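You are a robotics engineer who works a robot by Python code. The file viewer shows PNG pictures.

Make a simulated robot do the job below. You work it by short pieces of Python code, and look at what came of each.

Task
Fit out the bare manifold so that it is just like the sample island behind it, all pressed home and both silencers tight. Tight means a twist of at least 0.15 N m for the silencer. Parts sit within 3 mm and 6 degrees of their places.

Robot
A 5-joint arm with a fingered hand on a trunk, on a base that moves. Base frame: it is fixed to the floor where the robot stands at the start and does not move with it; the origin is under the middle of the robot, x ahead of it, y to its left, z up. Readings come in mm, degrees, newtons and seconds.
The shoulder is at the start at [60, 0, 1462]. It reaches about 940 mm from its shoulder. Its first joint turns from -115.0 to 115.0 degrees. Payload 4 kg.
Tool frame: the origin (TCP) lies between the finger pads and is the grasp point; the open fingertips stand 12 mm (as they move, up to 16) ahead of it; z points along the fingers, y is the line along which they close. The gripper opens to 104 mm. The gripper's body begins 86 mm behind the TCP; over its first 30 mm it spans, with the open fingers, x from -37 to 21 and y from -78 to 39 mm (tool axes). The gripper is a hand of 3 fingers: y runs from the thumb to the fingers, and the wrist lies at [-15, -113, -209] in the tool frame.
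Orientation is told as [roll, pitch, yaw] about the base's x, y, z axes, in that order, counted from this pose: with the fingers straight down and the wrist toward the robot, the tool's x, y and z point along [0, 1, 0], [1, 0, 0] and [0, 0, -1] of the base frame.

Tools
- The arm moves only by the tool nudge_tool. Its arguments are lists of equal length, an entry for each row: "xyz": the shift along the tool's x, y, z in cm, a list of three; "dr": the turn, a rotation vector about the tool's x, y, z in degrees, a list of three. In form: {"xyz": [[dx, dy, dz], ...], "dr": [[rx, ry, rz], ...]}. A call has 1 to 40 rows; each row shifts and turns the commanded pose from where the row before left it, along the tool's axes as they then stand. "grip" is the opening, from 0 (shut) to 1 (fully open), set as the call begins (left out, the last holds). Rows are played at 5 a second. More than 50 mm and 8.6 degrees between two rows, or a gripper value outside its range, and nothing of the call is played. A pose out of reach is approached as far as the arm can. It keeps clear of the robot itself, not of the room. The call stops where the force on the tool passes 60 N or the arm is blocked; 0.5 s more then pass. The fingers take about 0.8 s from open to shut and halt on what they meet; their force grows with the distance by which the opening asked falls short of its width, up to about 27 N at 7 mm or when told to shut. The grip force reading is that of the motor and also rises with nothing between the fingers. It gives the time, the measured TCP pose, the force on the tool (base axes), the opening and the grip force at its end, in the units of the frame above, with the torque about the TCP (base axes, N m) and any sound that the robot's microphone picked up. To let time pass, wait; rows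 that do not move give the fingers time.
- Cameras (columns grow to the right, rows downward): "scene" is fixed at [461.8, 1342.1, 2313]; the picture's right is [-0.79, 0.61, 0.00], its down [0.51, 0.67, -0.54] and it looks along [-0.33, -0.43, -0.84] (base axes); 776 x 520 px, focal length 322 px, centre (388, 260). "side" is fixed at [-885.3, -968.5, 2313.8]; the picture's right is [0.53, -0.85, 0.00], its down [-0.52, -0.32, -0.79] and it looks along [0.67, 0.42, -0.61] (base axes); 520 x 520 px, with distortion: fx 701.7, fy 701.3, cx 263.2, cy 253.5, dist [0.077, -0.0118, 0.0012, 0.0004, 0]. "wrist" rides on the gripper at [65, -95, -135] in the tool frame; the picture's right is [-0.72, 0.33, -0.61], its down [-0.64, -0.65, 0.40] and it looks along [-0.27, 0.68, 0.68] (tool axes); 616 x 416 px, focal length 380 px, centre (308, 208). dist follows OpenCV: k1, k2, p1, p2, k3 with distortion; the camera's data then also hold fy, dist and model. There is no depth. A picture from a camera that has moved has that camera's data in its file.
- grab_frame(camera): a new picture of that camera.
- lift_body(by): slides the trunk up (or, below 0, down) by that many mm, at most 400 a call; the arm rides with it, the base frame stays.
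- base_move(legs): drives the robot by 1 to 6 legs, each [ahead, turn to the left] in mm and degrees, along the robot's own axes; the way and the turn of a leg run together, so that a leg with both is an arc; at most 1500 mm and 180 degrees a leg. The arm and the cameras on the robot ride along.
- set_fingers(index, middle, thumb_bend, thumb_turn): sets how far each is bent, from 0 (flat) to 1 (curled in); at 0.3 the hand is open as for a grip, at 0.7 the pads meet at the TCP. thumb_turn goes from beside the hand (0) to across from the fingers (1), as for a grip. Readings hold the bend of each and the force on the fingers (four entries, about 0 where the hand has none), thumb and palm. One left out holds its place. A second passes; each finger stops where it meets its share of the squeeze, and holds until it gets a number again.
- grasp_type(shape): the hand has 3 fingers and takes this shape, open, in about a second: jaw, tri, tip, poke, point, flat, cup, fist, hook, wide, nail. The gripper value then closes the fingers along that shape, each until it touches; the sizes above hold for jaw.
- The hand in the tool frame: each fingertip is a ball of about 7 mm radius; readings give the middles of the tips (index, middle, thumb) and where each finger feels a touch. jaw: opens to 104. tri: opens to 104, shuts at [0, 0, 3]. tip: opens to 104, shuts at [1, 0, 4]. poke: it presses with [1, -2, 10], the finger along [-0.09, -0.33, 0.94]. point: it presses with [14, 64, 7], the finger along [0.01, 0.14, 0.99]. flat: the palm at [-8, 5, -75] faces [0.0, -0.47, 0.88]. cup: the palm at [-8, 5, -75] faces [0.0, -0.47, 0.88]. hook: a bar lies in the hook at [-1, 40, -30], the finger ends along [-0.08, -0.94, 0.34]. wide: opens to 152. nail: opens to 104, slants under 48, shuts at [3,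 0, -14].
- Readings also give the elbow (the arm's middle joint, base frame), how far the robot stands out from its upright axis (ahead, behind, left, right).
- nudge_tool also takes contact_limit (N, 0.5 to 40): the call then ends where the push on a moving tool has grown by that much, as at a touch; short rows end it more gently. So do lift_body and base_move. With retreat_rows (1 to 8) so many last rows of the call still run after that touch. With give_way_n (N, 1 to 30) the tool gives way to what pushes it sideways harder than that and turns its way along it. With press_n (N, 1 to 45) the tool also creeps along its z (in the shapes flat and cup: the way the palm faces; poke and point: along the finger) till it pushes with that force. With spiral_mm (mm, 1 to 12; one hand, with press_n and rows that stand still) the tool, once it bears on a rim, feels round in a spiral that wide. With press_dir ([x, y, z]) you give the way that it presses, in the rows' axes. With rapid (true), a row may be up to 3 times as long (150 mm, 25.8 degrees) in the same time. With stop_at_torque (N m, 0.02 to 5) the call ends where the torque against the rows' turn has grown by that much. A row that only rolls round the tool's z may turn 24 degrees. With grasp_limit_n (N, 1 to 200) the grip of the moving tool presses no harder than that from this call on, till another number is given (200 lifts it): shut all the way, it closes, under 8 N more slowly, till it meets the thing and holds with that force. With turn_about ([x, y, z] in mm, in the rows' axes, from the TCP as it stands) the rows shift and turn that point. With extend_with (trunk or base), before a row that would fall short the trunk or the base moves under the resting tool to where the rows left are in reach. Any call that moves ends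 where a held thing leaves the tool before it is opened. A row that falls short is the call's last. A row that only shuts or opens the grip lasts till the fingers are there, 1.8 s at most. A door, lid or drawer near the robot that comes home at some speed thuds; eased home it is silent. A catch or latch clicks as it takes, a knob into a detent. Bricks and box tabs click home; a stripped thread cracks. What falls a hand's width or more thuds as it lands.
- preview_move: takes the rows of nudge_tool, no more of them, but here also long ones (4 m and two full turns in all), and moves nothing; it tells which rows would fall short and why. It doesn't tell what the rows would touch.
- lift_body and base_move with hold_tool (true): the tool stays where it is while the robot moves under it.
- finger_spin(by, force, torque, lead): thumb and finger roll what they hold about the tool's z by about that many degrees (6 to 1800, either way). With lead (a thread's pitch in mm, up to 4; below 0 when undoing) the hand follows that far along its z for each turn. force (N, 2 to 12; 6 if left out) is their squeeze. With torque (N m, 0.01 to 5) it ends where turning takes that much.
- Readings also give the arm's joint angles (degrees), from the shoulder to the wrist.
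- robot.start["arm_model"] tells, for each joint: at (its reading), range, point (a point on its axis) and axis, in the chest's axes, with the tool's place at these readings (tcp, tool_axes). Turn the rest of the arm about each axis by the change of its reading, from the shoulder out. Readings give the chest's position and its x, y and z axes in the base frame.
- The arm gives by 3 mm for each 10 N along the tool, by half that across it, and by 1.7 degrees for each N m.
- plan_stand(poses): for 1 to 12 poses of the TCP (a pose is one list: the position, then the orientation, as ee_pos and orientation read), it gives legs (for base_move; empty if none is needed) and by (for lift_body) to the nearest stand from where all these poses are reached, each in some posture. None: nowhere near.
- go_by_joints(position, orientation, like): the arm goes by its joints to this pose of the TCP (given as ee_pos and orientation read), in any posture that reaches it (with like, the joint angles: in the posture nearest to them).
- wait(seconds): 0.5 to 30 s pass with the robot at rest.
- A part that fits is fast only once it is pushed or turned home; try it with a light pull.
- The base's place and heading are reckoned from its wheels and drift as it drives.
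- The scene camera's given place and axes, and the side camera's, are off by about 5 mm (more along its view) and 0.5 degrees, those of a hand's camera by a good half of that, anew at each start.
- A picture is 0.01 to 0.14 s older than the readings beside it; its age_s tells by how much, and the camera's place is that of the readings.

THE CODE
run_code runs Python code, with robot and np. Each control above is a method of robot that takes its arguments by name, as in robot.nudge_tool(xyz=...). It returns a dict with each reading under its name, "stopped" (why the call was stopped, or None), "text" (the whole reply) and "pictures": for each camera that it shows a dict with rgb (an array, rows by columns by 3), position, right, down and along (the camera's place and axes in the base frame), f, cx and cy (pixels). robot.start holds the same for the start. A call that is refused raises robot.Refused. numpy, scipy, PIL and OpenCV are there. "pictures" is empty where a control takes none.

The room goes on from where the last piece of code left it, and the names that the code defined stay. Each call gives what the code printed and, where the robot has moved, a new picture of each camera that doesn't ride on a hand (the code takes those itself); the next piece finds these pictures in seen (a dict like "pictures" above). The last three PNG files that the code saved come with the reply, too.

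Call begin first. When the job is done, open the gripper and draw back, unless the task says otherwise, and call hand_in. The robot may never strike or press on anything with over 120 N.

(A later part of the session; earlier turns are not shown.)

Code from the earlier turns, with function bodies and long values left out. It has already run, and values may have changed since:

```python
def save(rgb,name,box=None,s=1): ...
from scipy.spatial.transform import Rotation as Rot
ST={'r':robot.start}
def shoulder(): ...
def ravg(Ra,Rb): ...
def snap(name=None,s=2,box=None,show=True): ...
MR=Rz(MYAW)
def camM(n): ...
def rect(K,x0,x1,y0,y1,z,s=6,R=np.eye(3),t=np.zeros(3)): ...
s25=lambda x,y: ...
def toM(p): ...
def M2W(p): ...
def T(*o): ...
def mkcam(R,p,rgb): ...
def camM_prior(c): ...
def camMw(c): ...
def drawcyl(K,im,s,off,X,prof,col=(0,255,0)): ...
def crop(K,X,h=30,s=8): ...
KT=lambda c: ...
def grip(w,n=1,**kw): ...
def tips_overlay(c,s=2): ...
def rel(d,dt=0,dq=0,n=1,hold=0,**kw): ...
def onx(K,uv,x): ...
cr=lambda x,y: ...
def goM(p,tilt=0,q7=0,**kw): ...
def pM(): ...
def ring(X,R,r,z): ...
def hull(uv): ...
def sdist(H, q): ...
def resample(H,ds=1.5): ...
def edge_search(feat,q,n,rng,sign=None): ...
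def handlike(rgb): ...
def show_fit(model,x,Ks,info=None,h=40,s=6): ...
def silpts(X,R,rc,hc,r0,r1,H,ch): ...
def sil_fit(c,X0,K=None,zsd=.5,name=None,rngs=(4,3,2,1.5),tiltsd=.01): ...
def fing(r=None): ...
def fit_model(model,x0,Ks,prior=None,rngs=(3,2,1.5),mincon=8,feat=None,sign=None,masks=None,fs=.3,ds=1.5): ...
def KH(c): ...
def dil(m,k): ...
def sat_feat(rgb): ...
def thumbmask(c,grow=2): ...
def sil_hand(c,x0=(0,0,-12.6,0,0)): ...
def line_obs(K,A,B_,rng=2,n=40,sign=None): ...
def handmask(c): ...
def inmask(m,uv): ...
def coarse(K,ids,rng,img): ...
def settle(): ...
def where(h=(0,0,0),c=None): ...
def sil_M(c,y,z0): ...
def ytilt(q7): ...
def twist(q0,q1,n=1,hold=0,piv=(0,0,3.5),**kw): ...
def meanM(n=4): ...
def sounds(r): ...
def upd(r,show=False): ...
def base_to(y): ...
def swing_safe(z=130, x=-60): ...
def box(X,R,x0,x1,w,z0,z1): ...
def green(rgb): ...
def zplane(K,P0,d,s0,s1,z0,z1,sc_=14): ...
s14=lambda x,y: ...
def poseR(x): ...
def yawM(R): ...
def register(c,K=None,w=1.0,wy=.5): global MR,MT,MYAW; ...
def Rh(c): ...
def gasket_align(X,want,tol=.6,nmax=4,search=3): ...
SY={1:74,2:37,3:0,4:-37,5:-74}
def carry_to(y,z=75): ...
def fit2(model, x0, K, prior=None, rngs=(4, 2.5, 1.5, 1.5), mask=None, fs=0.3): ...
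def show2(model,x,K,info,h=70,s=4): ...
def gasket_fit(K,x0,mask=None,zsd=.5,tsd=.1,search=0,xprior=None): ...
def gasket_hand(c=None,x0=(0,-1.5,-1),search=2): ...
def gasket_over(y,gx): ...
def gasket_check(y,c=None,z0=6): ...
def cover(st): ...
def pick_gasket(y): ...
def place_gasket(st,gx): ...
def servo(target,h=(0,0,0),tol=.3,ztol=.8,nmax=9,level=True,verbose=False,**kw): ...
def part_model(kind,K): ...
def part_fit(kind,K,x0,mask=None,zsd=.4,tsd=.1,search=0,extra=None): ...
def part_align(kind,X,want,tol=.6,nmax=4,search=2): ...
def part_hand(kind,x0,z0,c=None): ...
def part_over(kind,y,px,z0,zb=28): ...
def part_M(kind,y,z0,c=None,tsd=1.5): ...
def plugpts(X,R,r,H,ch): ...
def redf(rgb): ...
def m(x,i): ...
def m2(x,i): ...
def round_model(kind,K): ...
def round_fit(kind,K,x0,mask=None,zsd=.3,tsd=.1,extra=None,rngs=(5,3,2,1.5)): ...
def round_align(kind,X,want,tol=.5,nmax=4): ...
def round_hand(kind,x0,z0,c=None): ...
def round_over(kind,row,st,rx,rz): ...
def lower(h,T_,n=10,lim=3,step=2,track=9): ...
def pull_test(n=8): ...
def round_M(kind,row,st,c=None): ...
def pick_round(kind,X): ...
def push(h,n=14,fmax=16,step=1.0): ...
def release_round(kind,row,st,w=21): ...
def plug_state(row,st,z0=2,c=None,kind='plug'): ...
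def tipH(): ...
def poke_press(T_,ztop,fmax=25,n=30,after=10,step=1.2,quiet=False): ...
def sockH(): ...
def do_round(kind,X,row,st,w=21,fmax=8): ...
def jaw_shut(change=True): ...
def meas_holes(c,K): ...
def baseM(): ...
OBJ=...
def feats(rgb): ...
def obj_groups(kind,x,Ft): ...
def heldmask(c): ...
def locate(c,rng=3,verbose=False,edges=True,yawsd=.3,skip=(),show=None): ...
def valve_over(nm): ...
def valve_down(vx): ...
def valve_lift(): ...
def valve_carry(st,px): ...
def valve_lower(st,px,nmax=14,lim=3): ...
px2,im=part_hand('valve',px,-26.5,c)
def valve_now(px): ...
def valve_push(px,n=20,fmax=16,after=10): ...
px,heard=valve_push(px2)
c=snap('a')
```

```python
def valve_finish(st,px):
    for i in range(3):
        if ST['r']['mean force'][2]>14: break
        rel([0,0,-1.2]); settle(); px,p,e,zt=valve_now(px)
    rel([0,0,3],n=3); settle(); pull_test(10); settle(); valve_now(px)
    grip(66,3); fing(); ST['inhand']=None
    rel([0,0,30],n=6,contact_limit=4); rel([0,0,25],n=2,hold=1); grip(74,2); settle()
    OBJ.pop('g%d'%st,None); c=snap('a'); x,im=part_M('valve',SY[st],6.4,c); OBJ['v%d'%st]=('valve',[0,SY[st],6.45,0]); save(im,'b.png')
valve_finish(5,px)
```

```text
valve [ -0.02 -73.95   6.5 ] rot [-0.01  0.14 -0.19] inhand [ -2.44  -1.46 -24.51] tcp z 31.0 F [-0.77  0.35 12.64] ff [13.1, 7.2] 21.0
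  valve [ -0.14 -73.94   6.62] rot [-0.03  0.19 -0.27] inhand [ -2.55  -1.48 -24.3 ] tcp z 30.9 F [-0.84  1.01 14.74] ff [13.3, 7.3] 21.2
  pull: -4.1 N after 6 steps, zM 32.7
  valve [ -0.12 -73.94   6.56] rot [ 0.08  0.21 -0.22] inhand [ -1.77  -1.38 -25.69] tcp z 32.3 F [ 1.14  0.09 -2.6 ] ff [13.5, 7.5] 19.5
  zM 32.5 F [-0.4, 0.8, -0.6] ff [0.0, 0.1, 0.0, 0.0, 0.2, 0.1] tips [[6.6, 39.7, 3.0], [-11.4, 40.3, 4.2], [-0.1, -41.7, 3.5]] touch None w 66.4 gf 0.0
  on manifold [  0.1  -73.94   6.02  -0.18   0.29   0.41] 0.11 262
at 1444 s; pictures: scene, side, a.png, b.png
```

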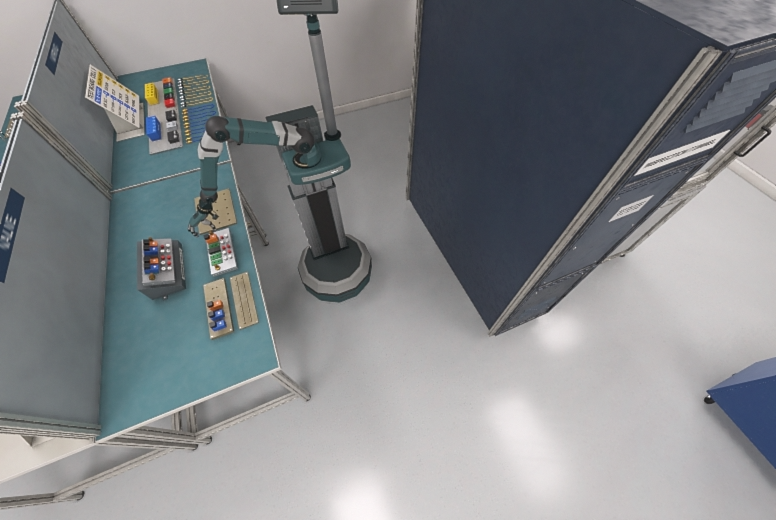

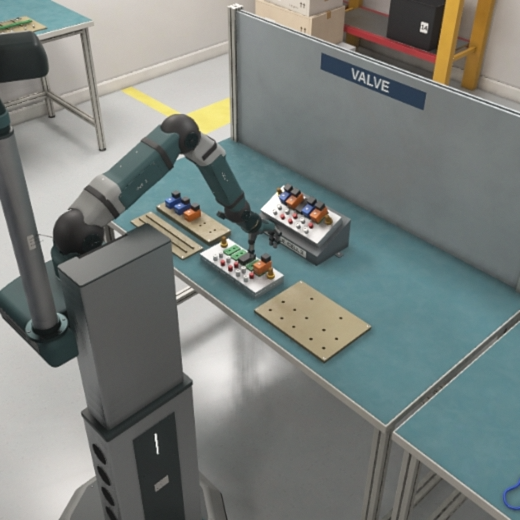

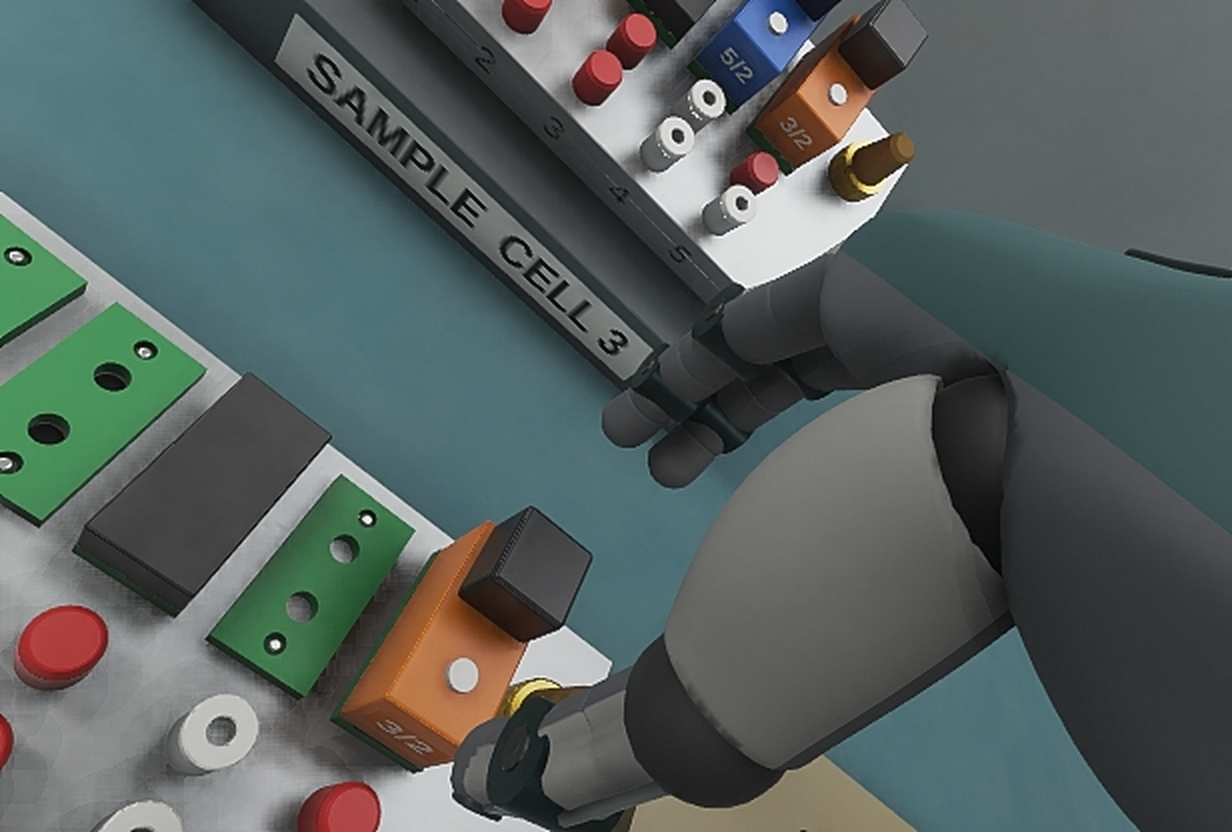

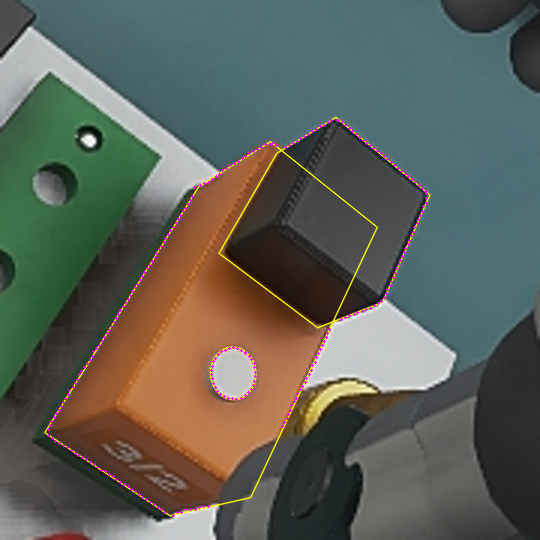

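```python
vx=valve_over('b1')
```

```text
base: shoulder [-607.37  373.57  452.79] heading 90.57
[ 36.16 379.87 -10.08  -0.53   0.03   0.05] 0.2 273 hand yaw -0.6845405438888627
at 1451 s; pictures: scene, side, a.png, b.png
```

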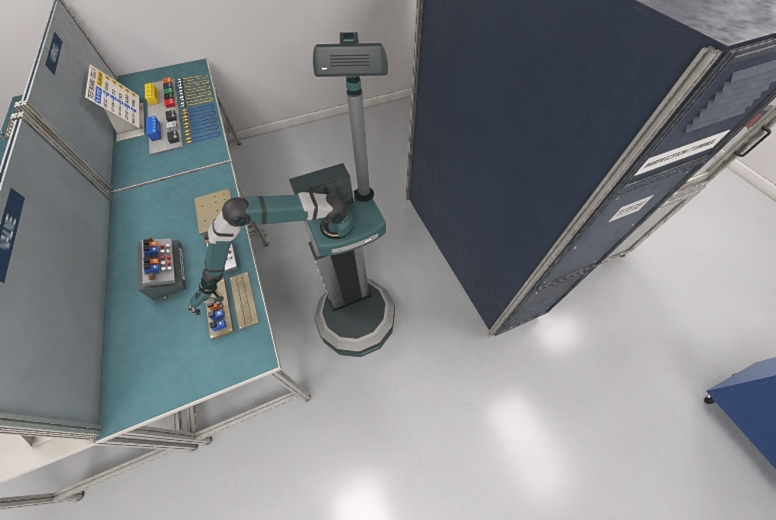

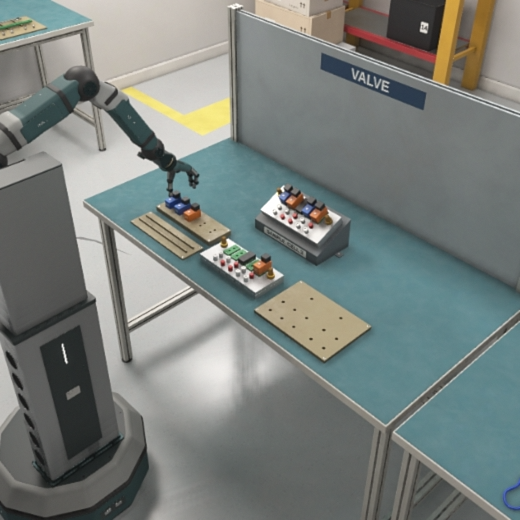

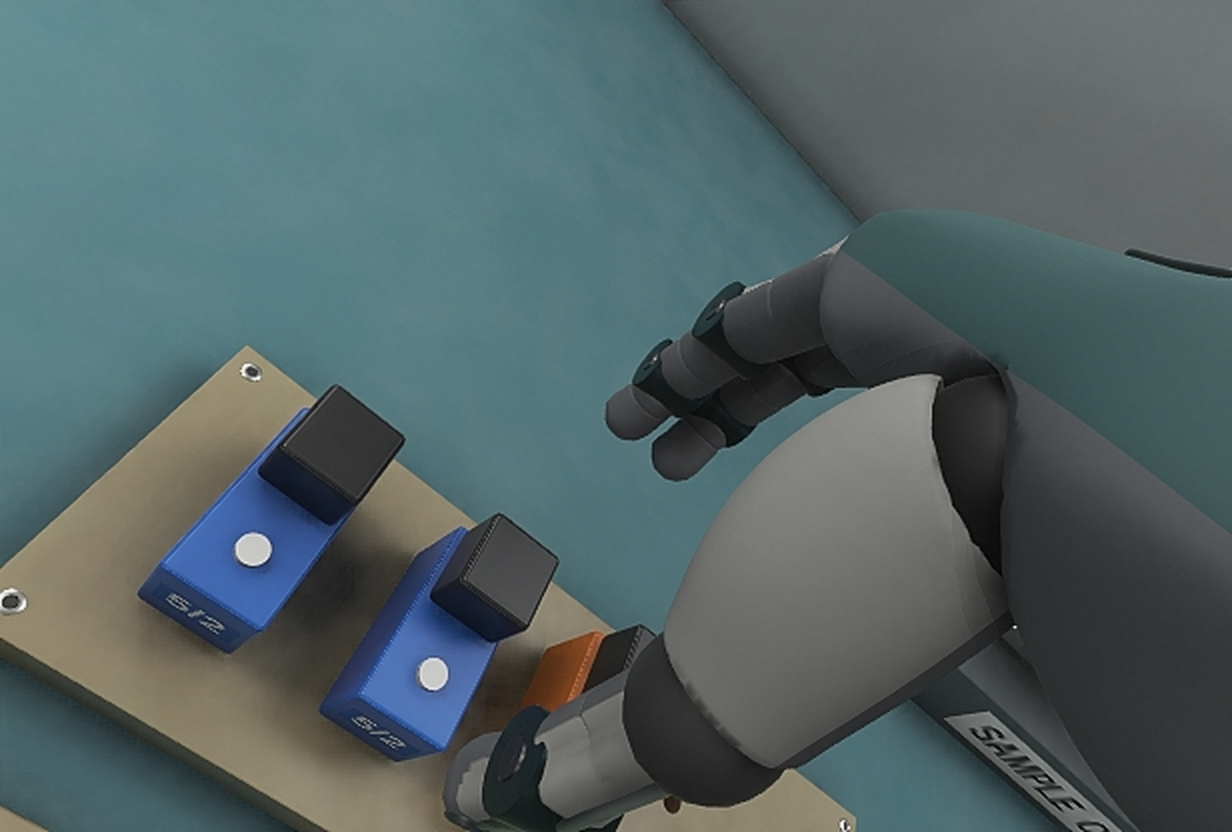

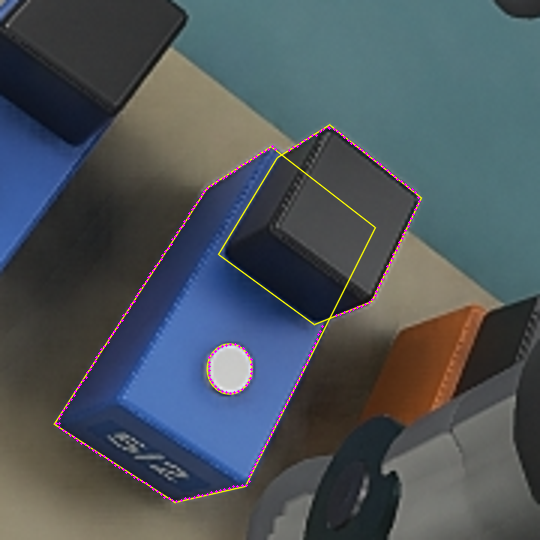

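```python
ZG=-27.3
def valve_down(vx):
    X=np.r_[vx[:2],-9.8,vx[3]]
    X,im=part_align('valve',X,[0,-1.5,-66],tol=1,nmax=3); grip(74,2)
    X,im=part_align('valve',X,[0,-1.5,ZG],tol=.6,nmax=5)
    return X,im
def valve_lift():
    grip(0,4,grasp_limit_n=12); fing(); assert 46<ST['r']['gripper_width']<60
    px,im0=part_hand('valve',[0,-1.5,0,0],ZG)
    r=rel([0,0,20],n=10,contact_limit=8); settle(); fing()
    assert not r['stopped']
    rel([0,0,20],n=4,hold=1); fing()
    px,im1=part_hand('valve',px,ZG); ST['inhand']=px
    return px,np.hstack([im0,im1])
X,im=valve_down(vx); px,im=valve_lift(); save(im,'b.png'); c=snap('a')
```

```text
align [ -0.16   1.85 -28.94] dyaw 0.15 273 0.2 z -10.1
  align [-0.44 -0.77 -0.12] dyaw 0.18 267 0.1 z -10.37
  align [ -0.58  -0.35 -38.49] dyaw 0.18 267 0.1 z -10.19
  align [-0.18  0.29 -0.26] dyaw 0.26 195 0.11 z -9.88
  zM 19.1 F [0.1, 1.1, -0.3] ff [6.8, 3.8, 0.0, 0.0, 10.6, 0.0] tips [[6.0, 33.6, 3.6], [-10.9, 33.6, 3.3], [0.4, -32.0, 2.1]] touch [[5.4, 27.4, 3.6], [-10.9, 28.2, 3.9], [-0.2, -27.6, 2.8]] w 51.1 gf 12.1
  in hand [  0.75  -1.11 -27.63   0.16  -0.04  -0.14] 225 0.12 [0.12 0.06 0.14 0.12 0.13 0.17]
  zM 37.5 F [0.0, 0.2, -0.8] ff [7.0, 4.1, 0.0, 0.0, 11.1, 0.1] tips [[6.2, 31.9, 3.4], [-10.9, 33.6, 3.3], [0.4, -32.0, 2.1]] touch [[6.4, 27.7, 3.5], [-10.8, 28.4, 3.8], [0.2, -28.0, 2.8]] w 50.5 gf 12.0
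  zM 57.5 F [-0.9, -0.6, -0.8] ff [6.9, 4.6, 0.0, 0.0, 11.5, 0.0] tips [[5.3, 33.2, 4.5], [-10.9, 33.6, 3.3], [0.4, -32.0, 2.1]] touch [[6.5, 28.4, 4.2], [-11.0, 28.3, 3.9], [0.4, -29.1, 3.8]] w 50.1 gf 11.9
  in hand [  0.39  -1.5  -27.84   0.4   -0.18  -0.32] 220 0.11 [0.13 0.06 0.14 0.12 0.13 0.18]
at 1461 s; pictures: scene, side, b.png, a.png
```

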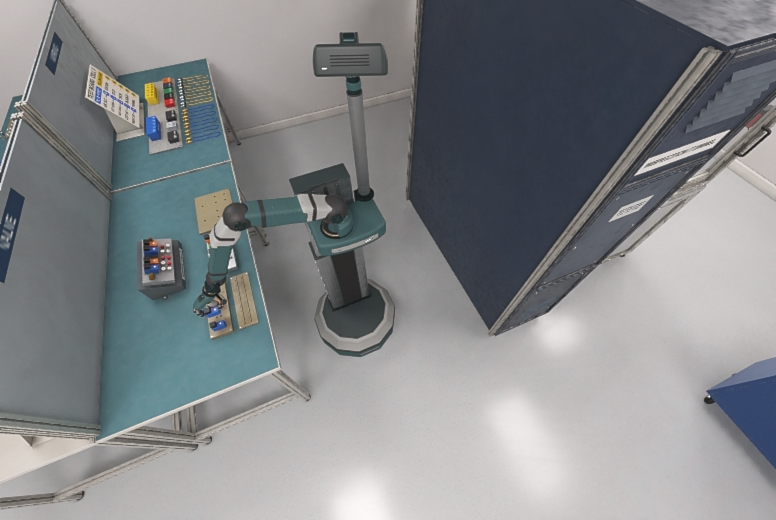

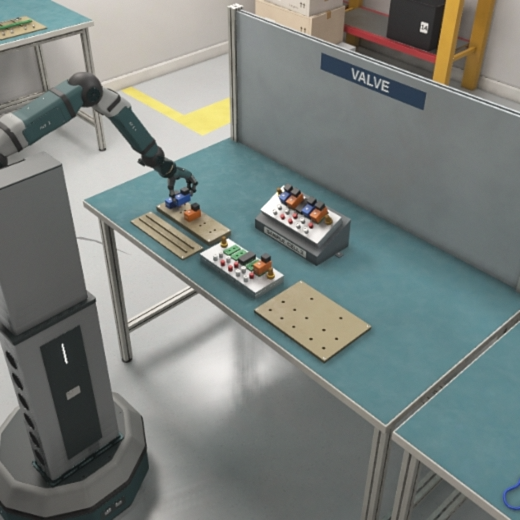

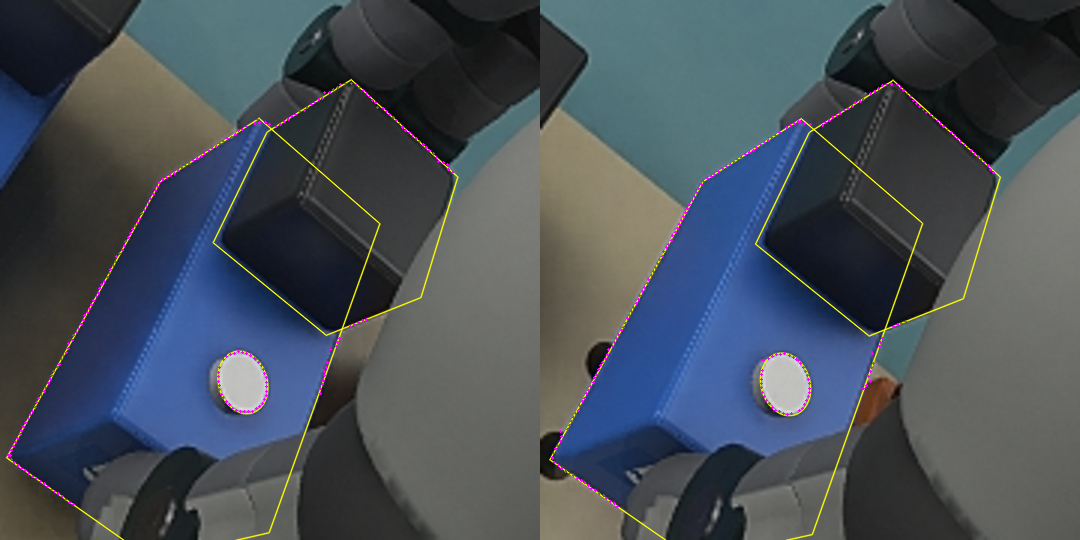

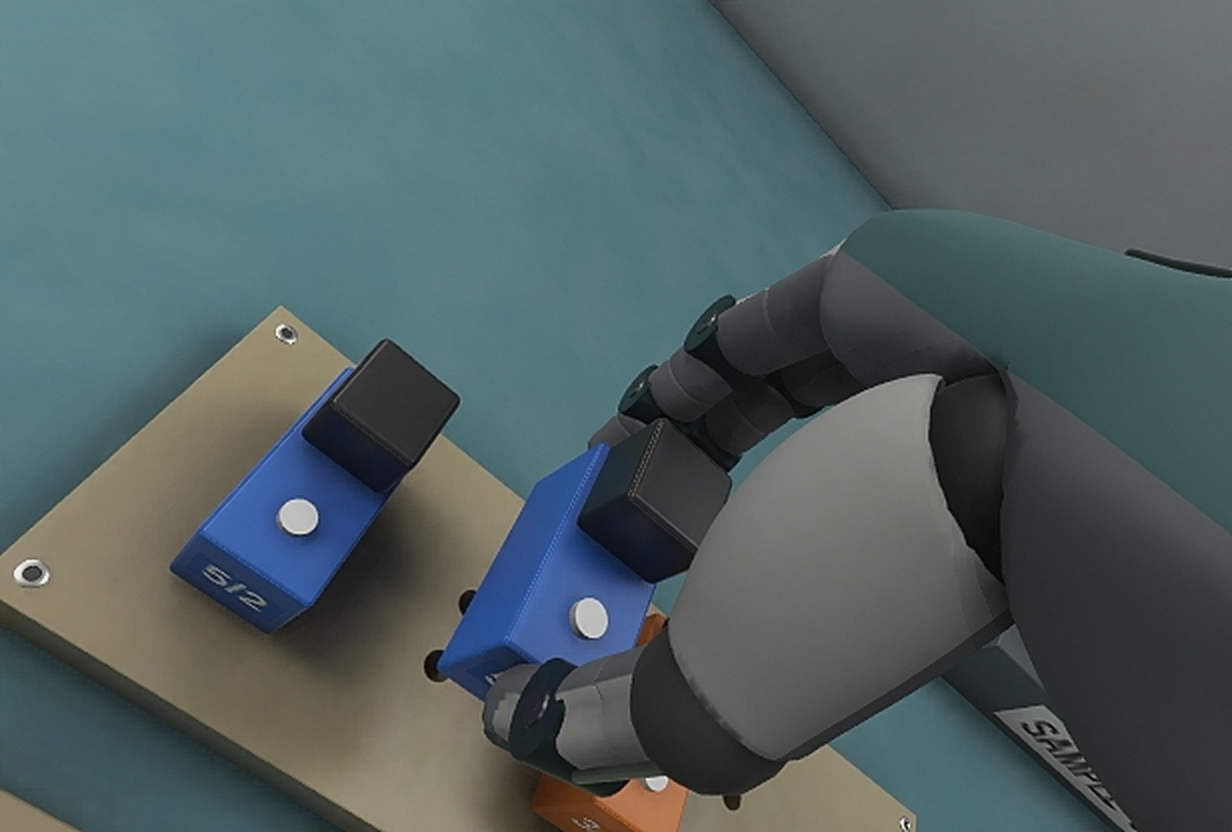

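```python
def valve_place(st,px):
    valve_carry(st,px)
    px,im=part_over('valve',SY[st],px,px[2],zb=28); ST['inhand']=px; save(im,'b.png')
    p,heard,h=valve_lower(st,px); c=snap('a'); px,p,e,zt=valve_now(px); return px
px=valve_place(4,px)
```

```text
base: shoulder [-601.59  -51.22  452.7 ] heading 90.53
loc n 1372 9 mad 0.19 tcpM [  4.45 -28.58 111.61] sd [0.13 0.13 0.14] ori [ 0.17 -0.12  0.47] vs read [-0.15 -6.92  0.39]
reg [615.08 -21.51 890.  ] -18.33
  zM 71.4 F [-0.7, 0.2, -1.1] ff [6.8, 4.5, 0.0, 0.1, 11.3, 0.1] tips [[5.3, 33.2, 4.5], [-10.9, 33.6, 3.3], [0.4, -32.0, 2.1]] touch [[5.6, 28.3, 4.1], [-10.6, 27.5, 3.3], [-0.6, -29.0, 2.6]] w 49.9 gf 12.0
loc n 1444 9 mad 0.16 tcpM [ -0.04 -35.06  72.29] sd [0.07 0.07 0.12] ori [ 0.02 -0.24 -0.09] vs read [ 1.09  0.09 -0.36]
reg [615.62 -21.64 889.93] -18.36
  in hand [  0.36  -1.29 -27.83  -0.03  -0.04   0.11] 224 0.18 [0.12 0.06 0.13 0.12 0.13 0.17]
  part rot [-0.02 -0.13 -0.12]
  in hand [  0.26  -1.25 -27.8    0.01   0.04   0.22] 224 0.11 [0.15 0.06 0.15 0.12 0.13 0.19]
  servo did not settle
  servo end 8 err [-0.48 -0.36 -0.42] ori [ 0.04  0.09 -0.15] n 1556 9
  part rot [ 0.08  0.31 -0.14]
  at [  0.48 -36.64  16.43] F [-0.54  0.35 -1.4 ] M [-0.03, 0.01, -0.01] ff [6.9, 4.4, 0.0, 0.0, 11.3, 0.1] w 49.9 n 1542 
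  at [  0.25 -37.54  14.18] F [-0.19 -0.06 -0.2 ] M [-0.01, -0.02, 0.0] ff [6.9, 4.4, 0.1, 0.0, 11.3, 0.1] w 49.9 n 1537 
  at [ -0.46 -37.1   12.62] F [ 0.09  0.03 -1.8 ] M [-0.02, -0.01, 0.01] ff [7.0, 4.4, 0.1, 0.0, 11.4, 0.1] w 49.9 n 1556 
  at [ -0.21 -37.11  10.32] F [ 0.06 -0.19 -1.3 ] M [-0.02, 0.01, -0.01] ff [6.9, 4.4, 0.0, 0.0, 11.3, 0.0] w 49.9 n 1642 
  at [  0.07 -36.94   8.32] F [-0.44  0.38 -1.1 ] M [-0.03, 0.01, -0.03] ff [6.8, 4.4, 0.0, 0.1, 11.3, 0.0] w 49.9 n 1622 
  at [ -0.45 -36.53   6.29] F [ 0.79 -0.16 -1.2 ] M [-0.03, 0.0, -0.01] ff [6.9, 4.4, 0.0, 0.0, 11.3, 0.0] w 49.9 n 1649 
  at [ -0.2  -37.33   4.58] F [-0.03  0.73  0.2 ] M [0.02, 0.02, -0.05] ff [6.8, 4.4, 0.0, 0.0, 11.4, 0.0] w 49.9 n 1677 
  at [  0.09 -36.98   3.46] F [-0.47 -0.16  2.1 ] M [0.0, 0.0, 0.0] ff [6.9, 4.4, 0.1, 0.0, 11.5, 0.1] w 50.0 n 1666 
  at [  0.02 -37.01   2.18] F [-0.35  0.1   2.7 ] M [-0.01, 0.01, -0.01] ff [6.9, 4.4, 0.0, 0.0, 11.6, 0.1] w 50.1 n 1655 
  base z 14.179180698948997 heard False
  valve [  0.04 -37.01  14.39] rot [ 0.22  0.74 -0.16] inhand [  0.22  -1.23 -27.59] tcp z 42.0 F [-0.25  0.03  3.19] ff [6.9, 4.4] 11.6
at 1485 s; pictures: scene, side, b.png, a.png
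```

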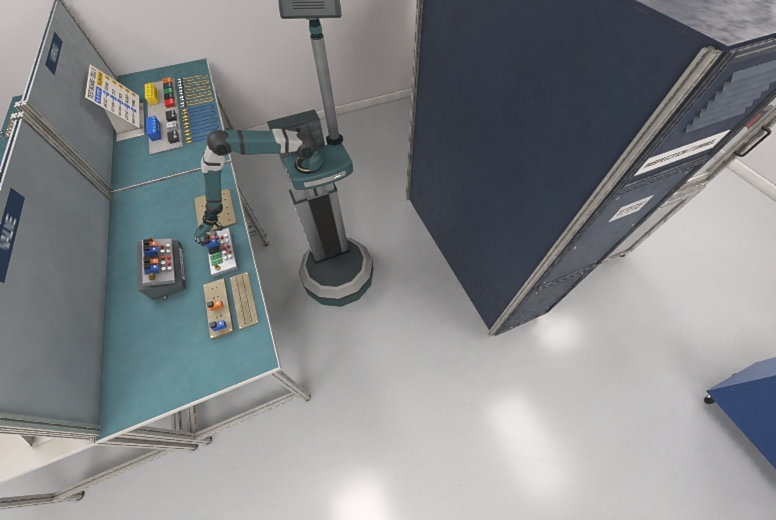

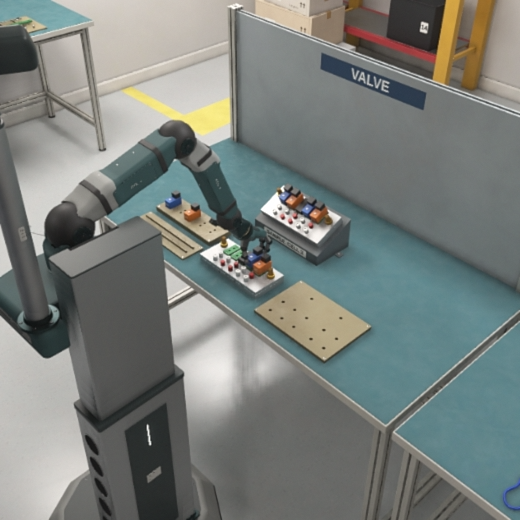

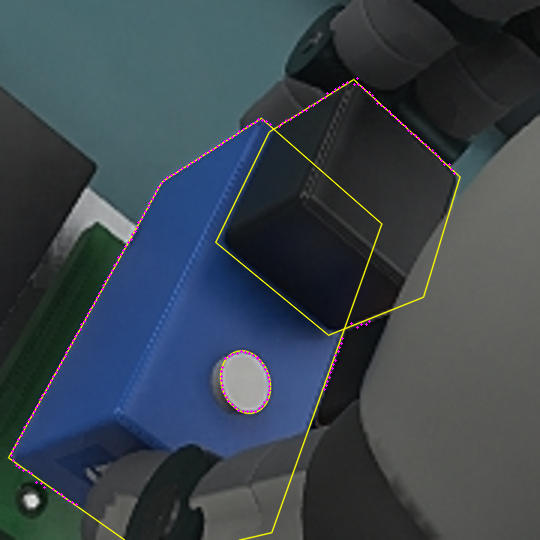

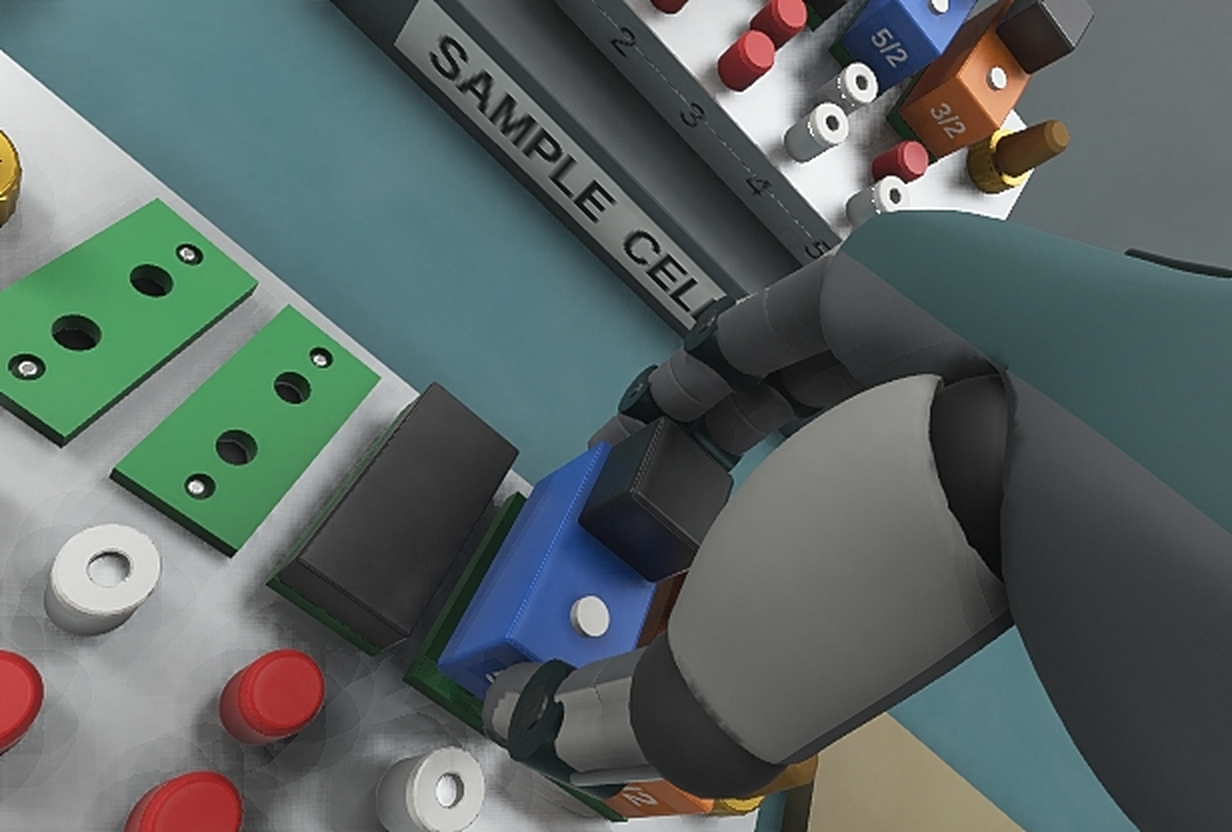

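```python
grip(0,2,grasp_limit_n=20); fing()
px,heard=valve_push(px); print(heard)
if heard: valve_finish(4,px)
else: c=snap('a')
```

```text
zM 41.0 F [-0.1, 0.0, 2.9] ff [12.1, 6.9, 0.0, 0.0, 19.4, 0.1] tips [[7.0, 31.9, 4.2], [-10.9, 33.6, 3.3], [0.4, -32.0, 2.1]] touch [[6.3, 28.9, 4.0], [-11.3, 27.9, 3.3], [0.3, -28.0, 3.6]] w 48.8 gf 19.8
  valve [ -0.   -37.11  12.98] rot [ 0.51  0.83 -0.11] inhand [  0.2   -1.18 -27.71] tcp z 40.7 F [0.23 0.25 3.31] ff [12.6, 6.9] 19.6
  valve [  0.03 -37.14  12.6 ] rot [ 0.66  0.81 -0.11] inhand [  0.21  -1.12 -27.61] tcp z 40.2 F [-0.12  0.41  4.59] ff [12.8, 6.8] 19.7
  valve [  0.07 -37.21  11.94] rot [ 0.76  0.9  -0.1 ] inhand [  0.22  -1.13 -27.64] tcp z 39.6 F [-0.6   0.17  6.46] ff [12.9, 6.8] 20.1
  valve [  0.04 -37.16  11.84] rot [ 0.61  0.93 -0.15] inhand [  0.1   -1.15 -27.44] tcp z 39.3 F [-0.77  0.65  7.34] ff [12.8, 6.9] 20.6
  valve [ -0.01 -37.16  11.35] rot [ 0.6   0.93 -0.16] inhand [  0.04  -1.13 -27.32] tcp z 38.7 F [-1.12  0.08  9.23] ff [12.8, 6.8] 20.8
  valve [ -0.05 -37.12  11.14] rot [ 0.64  0.87 -0.18] inhand [ -0.04  -1.05 -27.02] tcp z 38.2 F [-1.07  0.85 10.85] ff [13.0, 6.8] 21.1
  valve [  0.05 -37.15  10.41] rot [ 0.63  0.79 -0.13] inhand [ -0.03  -1.05 -27.02] tcp z 37.4 F [-1.53  0.32 12.67] ff [13.0, 7.1] 21.6
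  valve [  0.18 -37.17   7.63] rot [ 0.3   1.09 -0.06] inhand [  0.16  -1.36 -27.73] tcp z 35.4 F [-1.75  0.25  8.84] ff [13.0, 7.2] 21.3
  >> {'heard': 'snap'}
  valve [  0.1  -37.17   6.43] rot [ 0.38  0.97 -0.11] inhand [  0.12  -1.25 -27.54] tcp z 34.0 F [-1.34  0.44  8.94] ff [13.0, 7.1] 21.3
  valve [  0.21 -37.19   6.  ] rot [ 0.26  0.71 -0.08] inhand [  0.24  -1.3  -27.56] tcp z 33.6 F [-1.45  1.13 10.59] ff [12.8, 7.1] 21.6
True
  valve [  0.12 -37.15   6.08] rot [ 0.18  0.62 -0.15] inhand [  0.12  -1.28 -27.21] tcp z 33.3 F [-1.92  0.97 13.36] ff [12.6, 7.2] 21.9
  valve [  0.17 -37.16   5.96] rot [ 0.15  0.67 -0.14] inhand [  0.04  -1.33 -27.13] tcp z 33.1 F [-2.6   0.91 15.42] ff [12.6, 7.0] 22.1
  pull: -4.4 N after 6 steps, zM 34.3
  valve [  0.01 -37.04   6.39] rot [ 0.07  0.53 -0.25] inhand [ -0.09  -1.22 -28.13] tcp z 34.5 F [-0.58  0.48 -3.45] ff [12.1, 6.6] 19.6
  zM 34.8 F [-0.2, 0.8, 0.0] ff [0.0, 0.1, 0.1, 0.1, 0.0, 0.0] tips [[6.0, 40.2, 4.4], [-11.1, 40.4, 4.3], [0.2, -41.4, 2.9]] touch None w 67.1 gf 0.1
  on manifold [  0.07 -37.02   6.26  -0.19   0.07   0.43] 0.11 256
at 1510 s; pictures: scene, side, a.png, b.png
```

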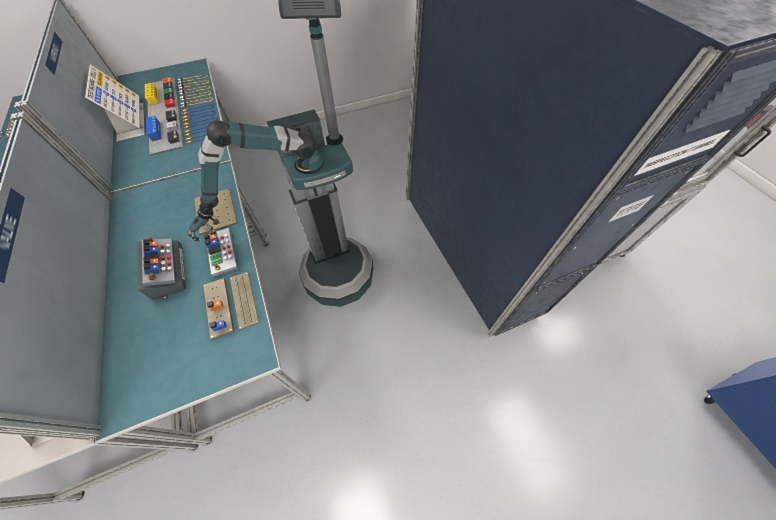

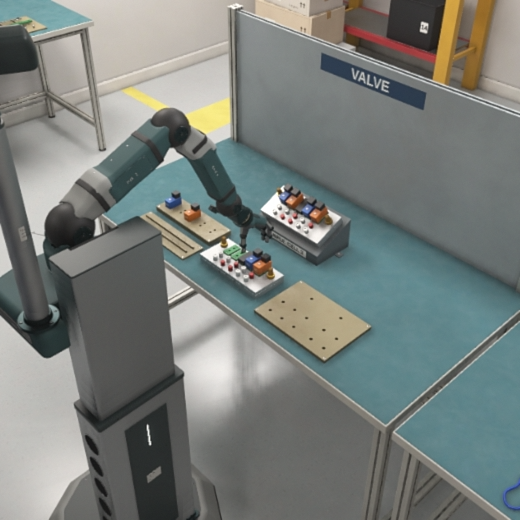

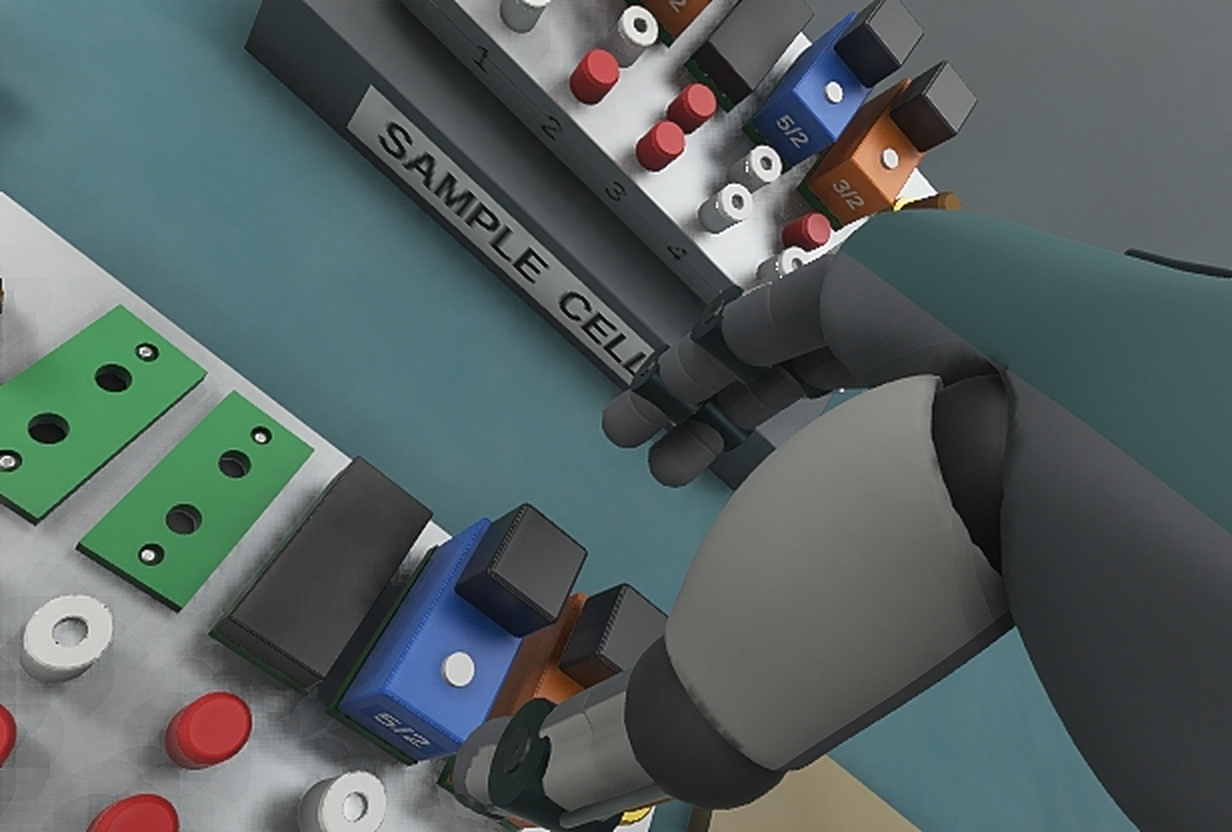

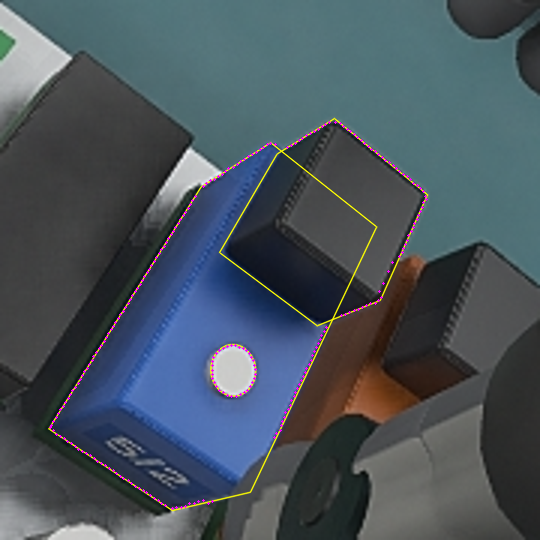

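```python
vx=valve_over('o2')
assert abs(vx[0]-35)<11 and abs(vx[1]-325)<11 and abs(vx[3])<2
X,im=valve_down(vx); px,im=valve_lift(); save(im,'b.png'); c=snap('a')
```

```text
base: shoulder [-606.24  313.32  452.84] heading 90.68
[ 37.07 325.07 -10.23  -0.55   0.01   0.04] 0.2 267 hand yaw -0.32234995452009196
  align [  2.63  -0.28 -27.99] dyaw -0.23 267 0.18 z -10.24
  align [-0.92  0.86 -0.91] dyaw -0.08 271 0.19 z -9.78
  align [-0.73 -0.09  0.93] dyaw -0.13 264 0.19 z -10.44
  align [ -0.92  -0.26 -37.89] dyaw -0.10 264 0.11 z -10.45
  align [ 1.05  0.48 -0.86] dyaw 0.04 199 0.11 z -10.08
  align [0.57 0.02 0.98] dyaw -0.01 196 0.19 z -10.36
  align [0.29 0.02 0.22] dyaw -0.00 193 0.16 z -10.46
  zM 18.3 F [1.5, -1.3, -0.5] ff [7.4, 4.5, 0.0, 0.0, 10.7, 0.0] tips [[5.9, 30.5, 4.3], [-10.5, 31.6, 4.3], [0.6, -33.9, 2.9]] touch [[6.2, 27.1, 3.7], [-10.9, 26.2, 3.4], [0.0, -29.4, 3.2]] w 49.6 gf 12.1
  in hand [ -0.98  -1.46 -27.11  -0.75  -0.13   0.18] 222 0.12 [0.14 0.06 0.15 0.11 0.12 0.18]
  zM 36.6 F [0.4, 0.0, -0.9] ff [7.2, 4.2, 0.0, 0.0, 11.5, 0.0] tips [[5.9, 30.5, 4.3], [-10.5, 31.6, 4.3], [0.6, -33.9, 2.9]] touch [[6.9, 25.9, 4.1], [-10.6, 26.5, 3.5], [-0.3, -30.4, 2.7]] w 49.4 gf 12.0
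  zM 57.8 F [-1.1, 0.2, -1.3] ff [7.1, 4.3, 0.1, 0.0, 11.4, 0.0] tips [[5.9, 30.5, 4.3], [-10.5, 31.6, 4.3], [0.6, -33.9, 2.9]] touch [[6.3, 25.8, 4.2], [-11.2, 25.7, 4.1], [-0.2, -29.9, 3.0]] w 49.4 gf 11.8
  in hand [ -1.26  -1.43 -27.17  -0.76  -0.3    0.18] 223 0.18 [0.13 0.07 0.14 0.12 0.12 0.19]
at 1529 s; pictures: scene, side, b.png, a.png
```

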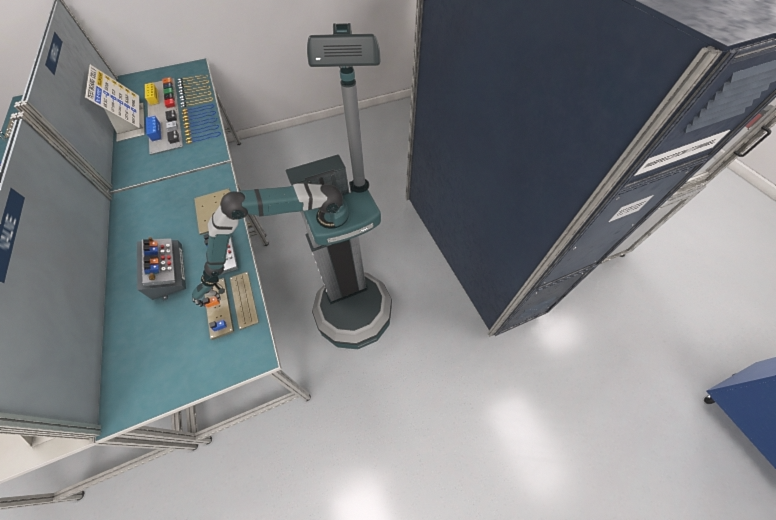

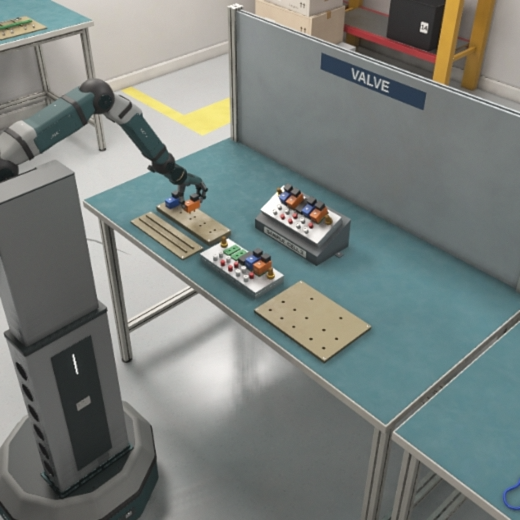

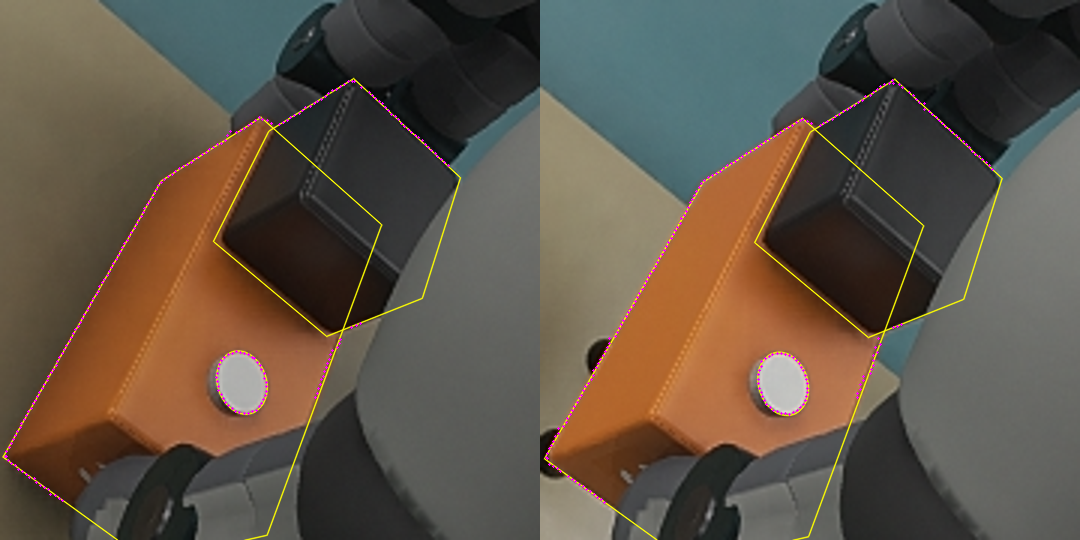

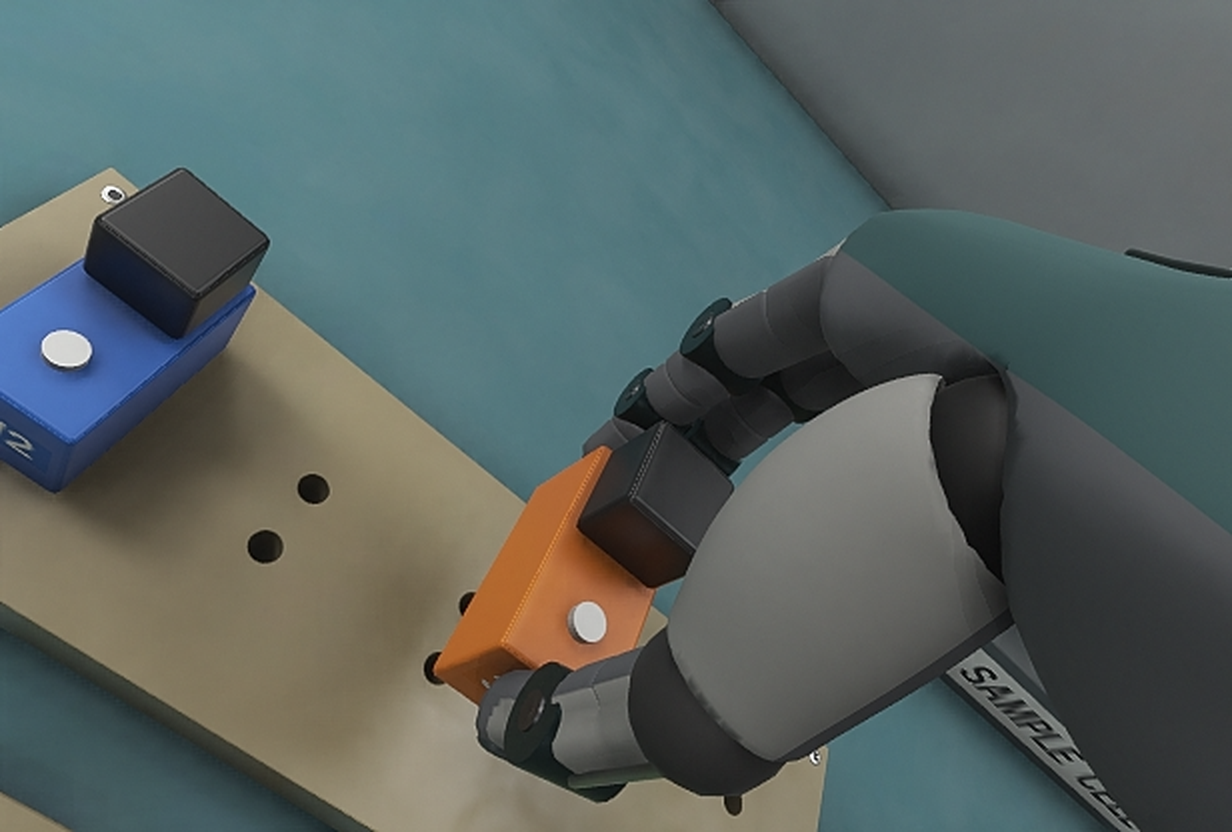

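```python
valve_carry(2,px)
px,im=part_over('valve',SY[2],px,px[2],zb=28); ST['inhand']=px; save(im,'b.png')
c=snap(); K=locate(c,verbose=True,show='a')
```

```text
base: shoulder [-605.36   20.21  452.9 ] heading 90.46
loc n 1022 8 mad 0.2 tcpM [  3.6   36.98 111.95] sd [0.14 0.15 0.17] ori [ 0.   -0.03  0.4 ] vs read [-2.07 -3.09 -0.34]
reg [612.45 -23.82 889.86] -18.74
  zM 72.0 F [0.1, -0.9, -0.3] ff [7.8, 4.0, 0.0, 0.0, 11.7, 0.0] tips [[5.9, 30.5, 4.3], [-10.2, 30.7, 3.8], [-0.7, -34.5, 3.4]] touch [[5.5, 25.2, 4.3], [-10.2, 26.2, 3.9], [0.0, -29.4, 3.3]] w 49.3 gf 11.9
loc n 1068 7 mad 0.24 tcpM [ 0.58 37.54 73.45] sd [0.07 0.1  0.15] ori [ 0.18 -0.06  0.4 ] vs read [-0.72 -0.33 -0.76]
reg [612.04 -23.86 889.71] -18.79
  in hand [ -1.49  -0.8  -27.12  -0.97   0.94   0.18] 226 0.12 [0.12 0.06 0.14 0.11 0.12 0.18]
  part rot [ 1.11  0.12 -0.56]
  in hand [ -1.59  -1.33 -27.16  -0.98   0.89   0.28] 225 0.11 [0.13 0.06 0.15 0.11 0.13 0.18]
  servo end 6 err [-0.22 -0.21  0.12] ori [-0.32 -0.46  1.21] n 1145 8
  part rot [ 0.57 -0.19  0.24]
loc n 1157 8 mad 0.25 tcpM [ 1.51 38.6  55.05] sd [0.05 0.07 0.12] ori [-0.32 -0.46  1.21] vs read [ 0.18 -0.32  0.04]
at 1542 s; pictures: scene, side, b.png, a.png
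```

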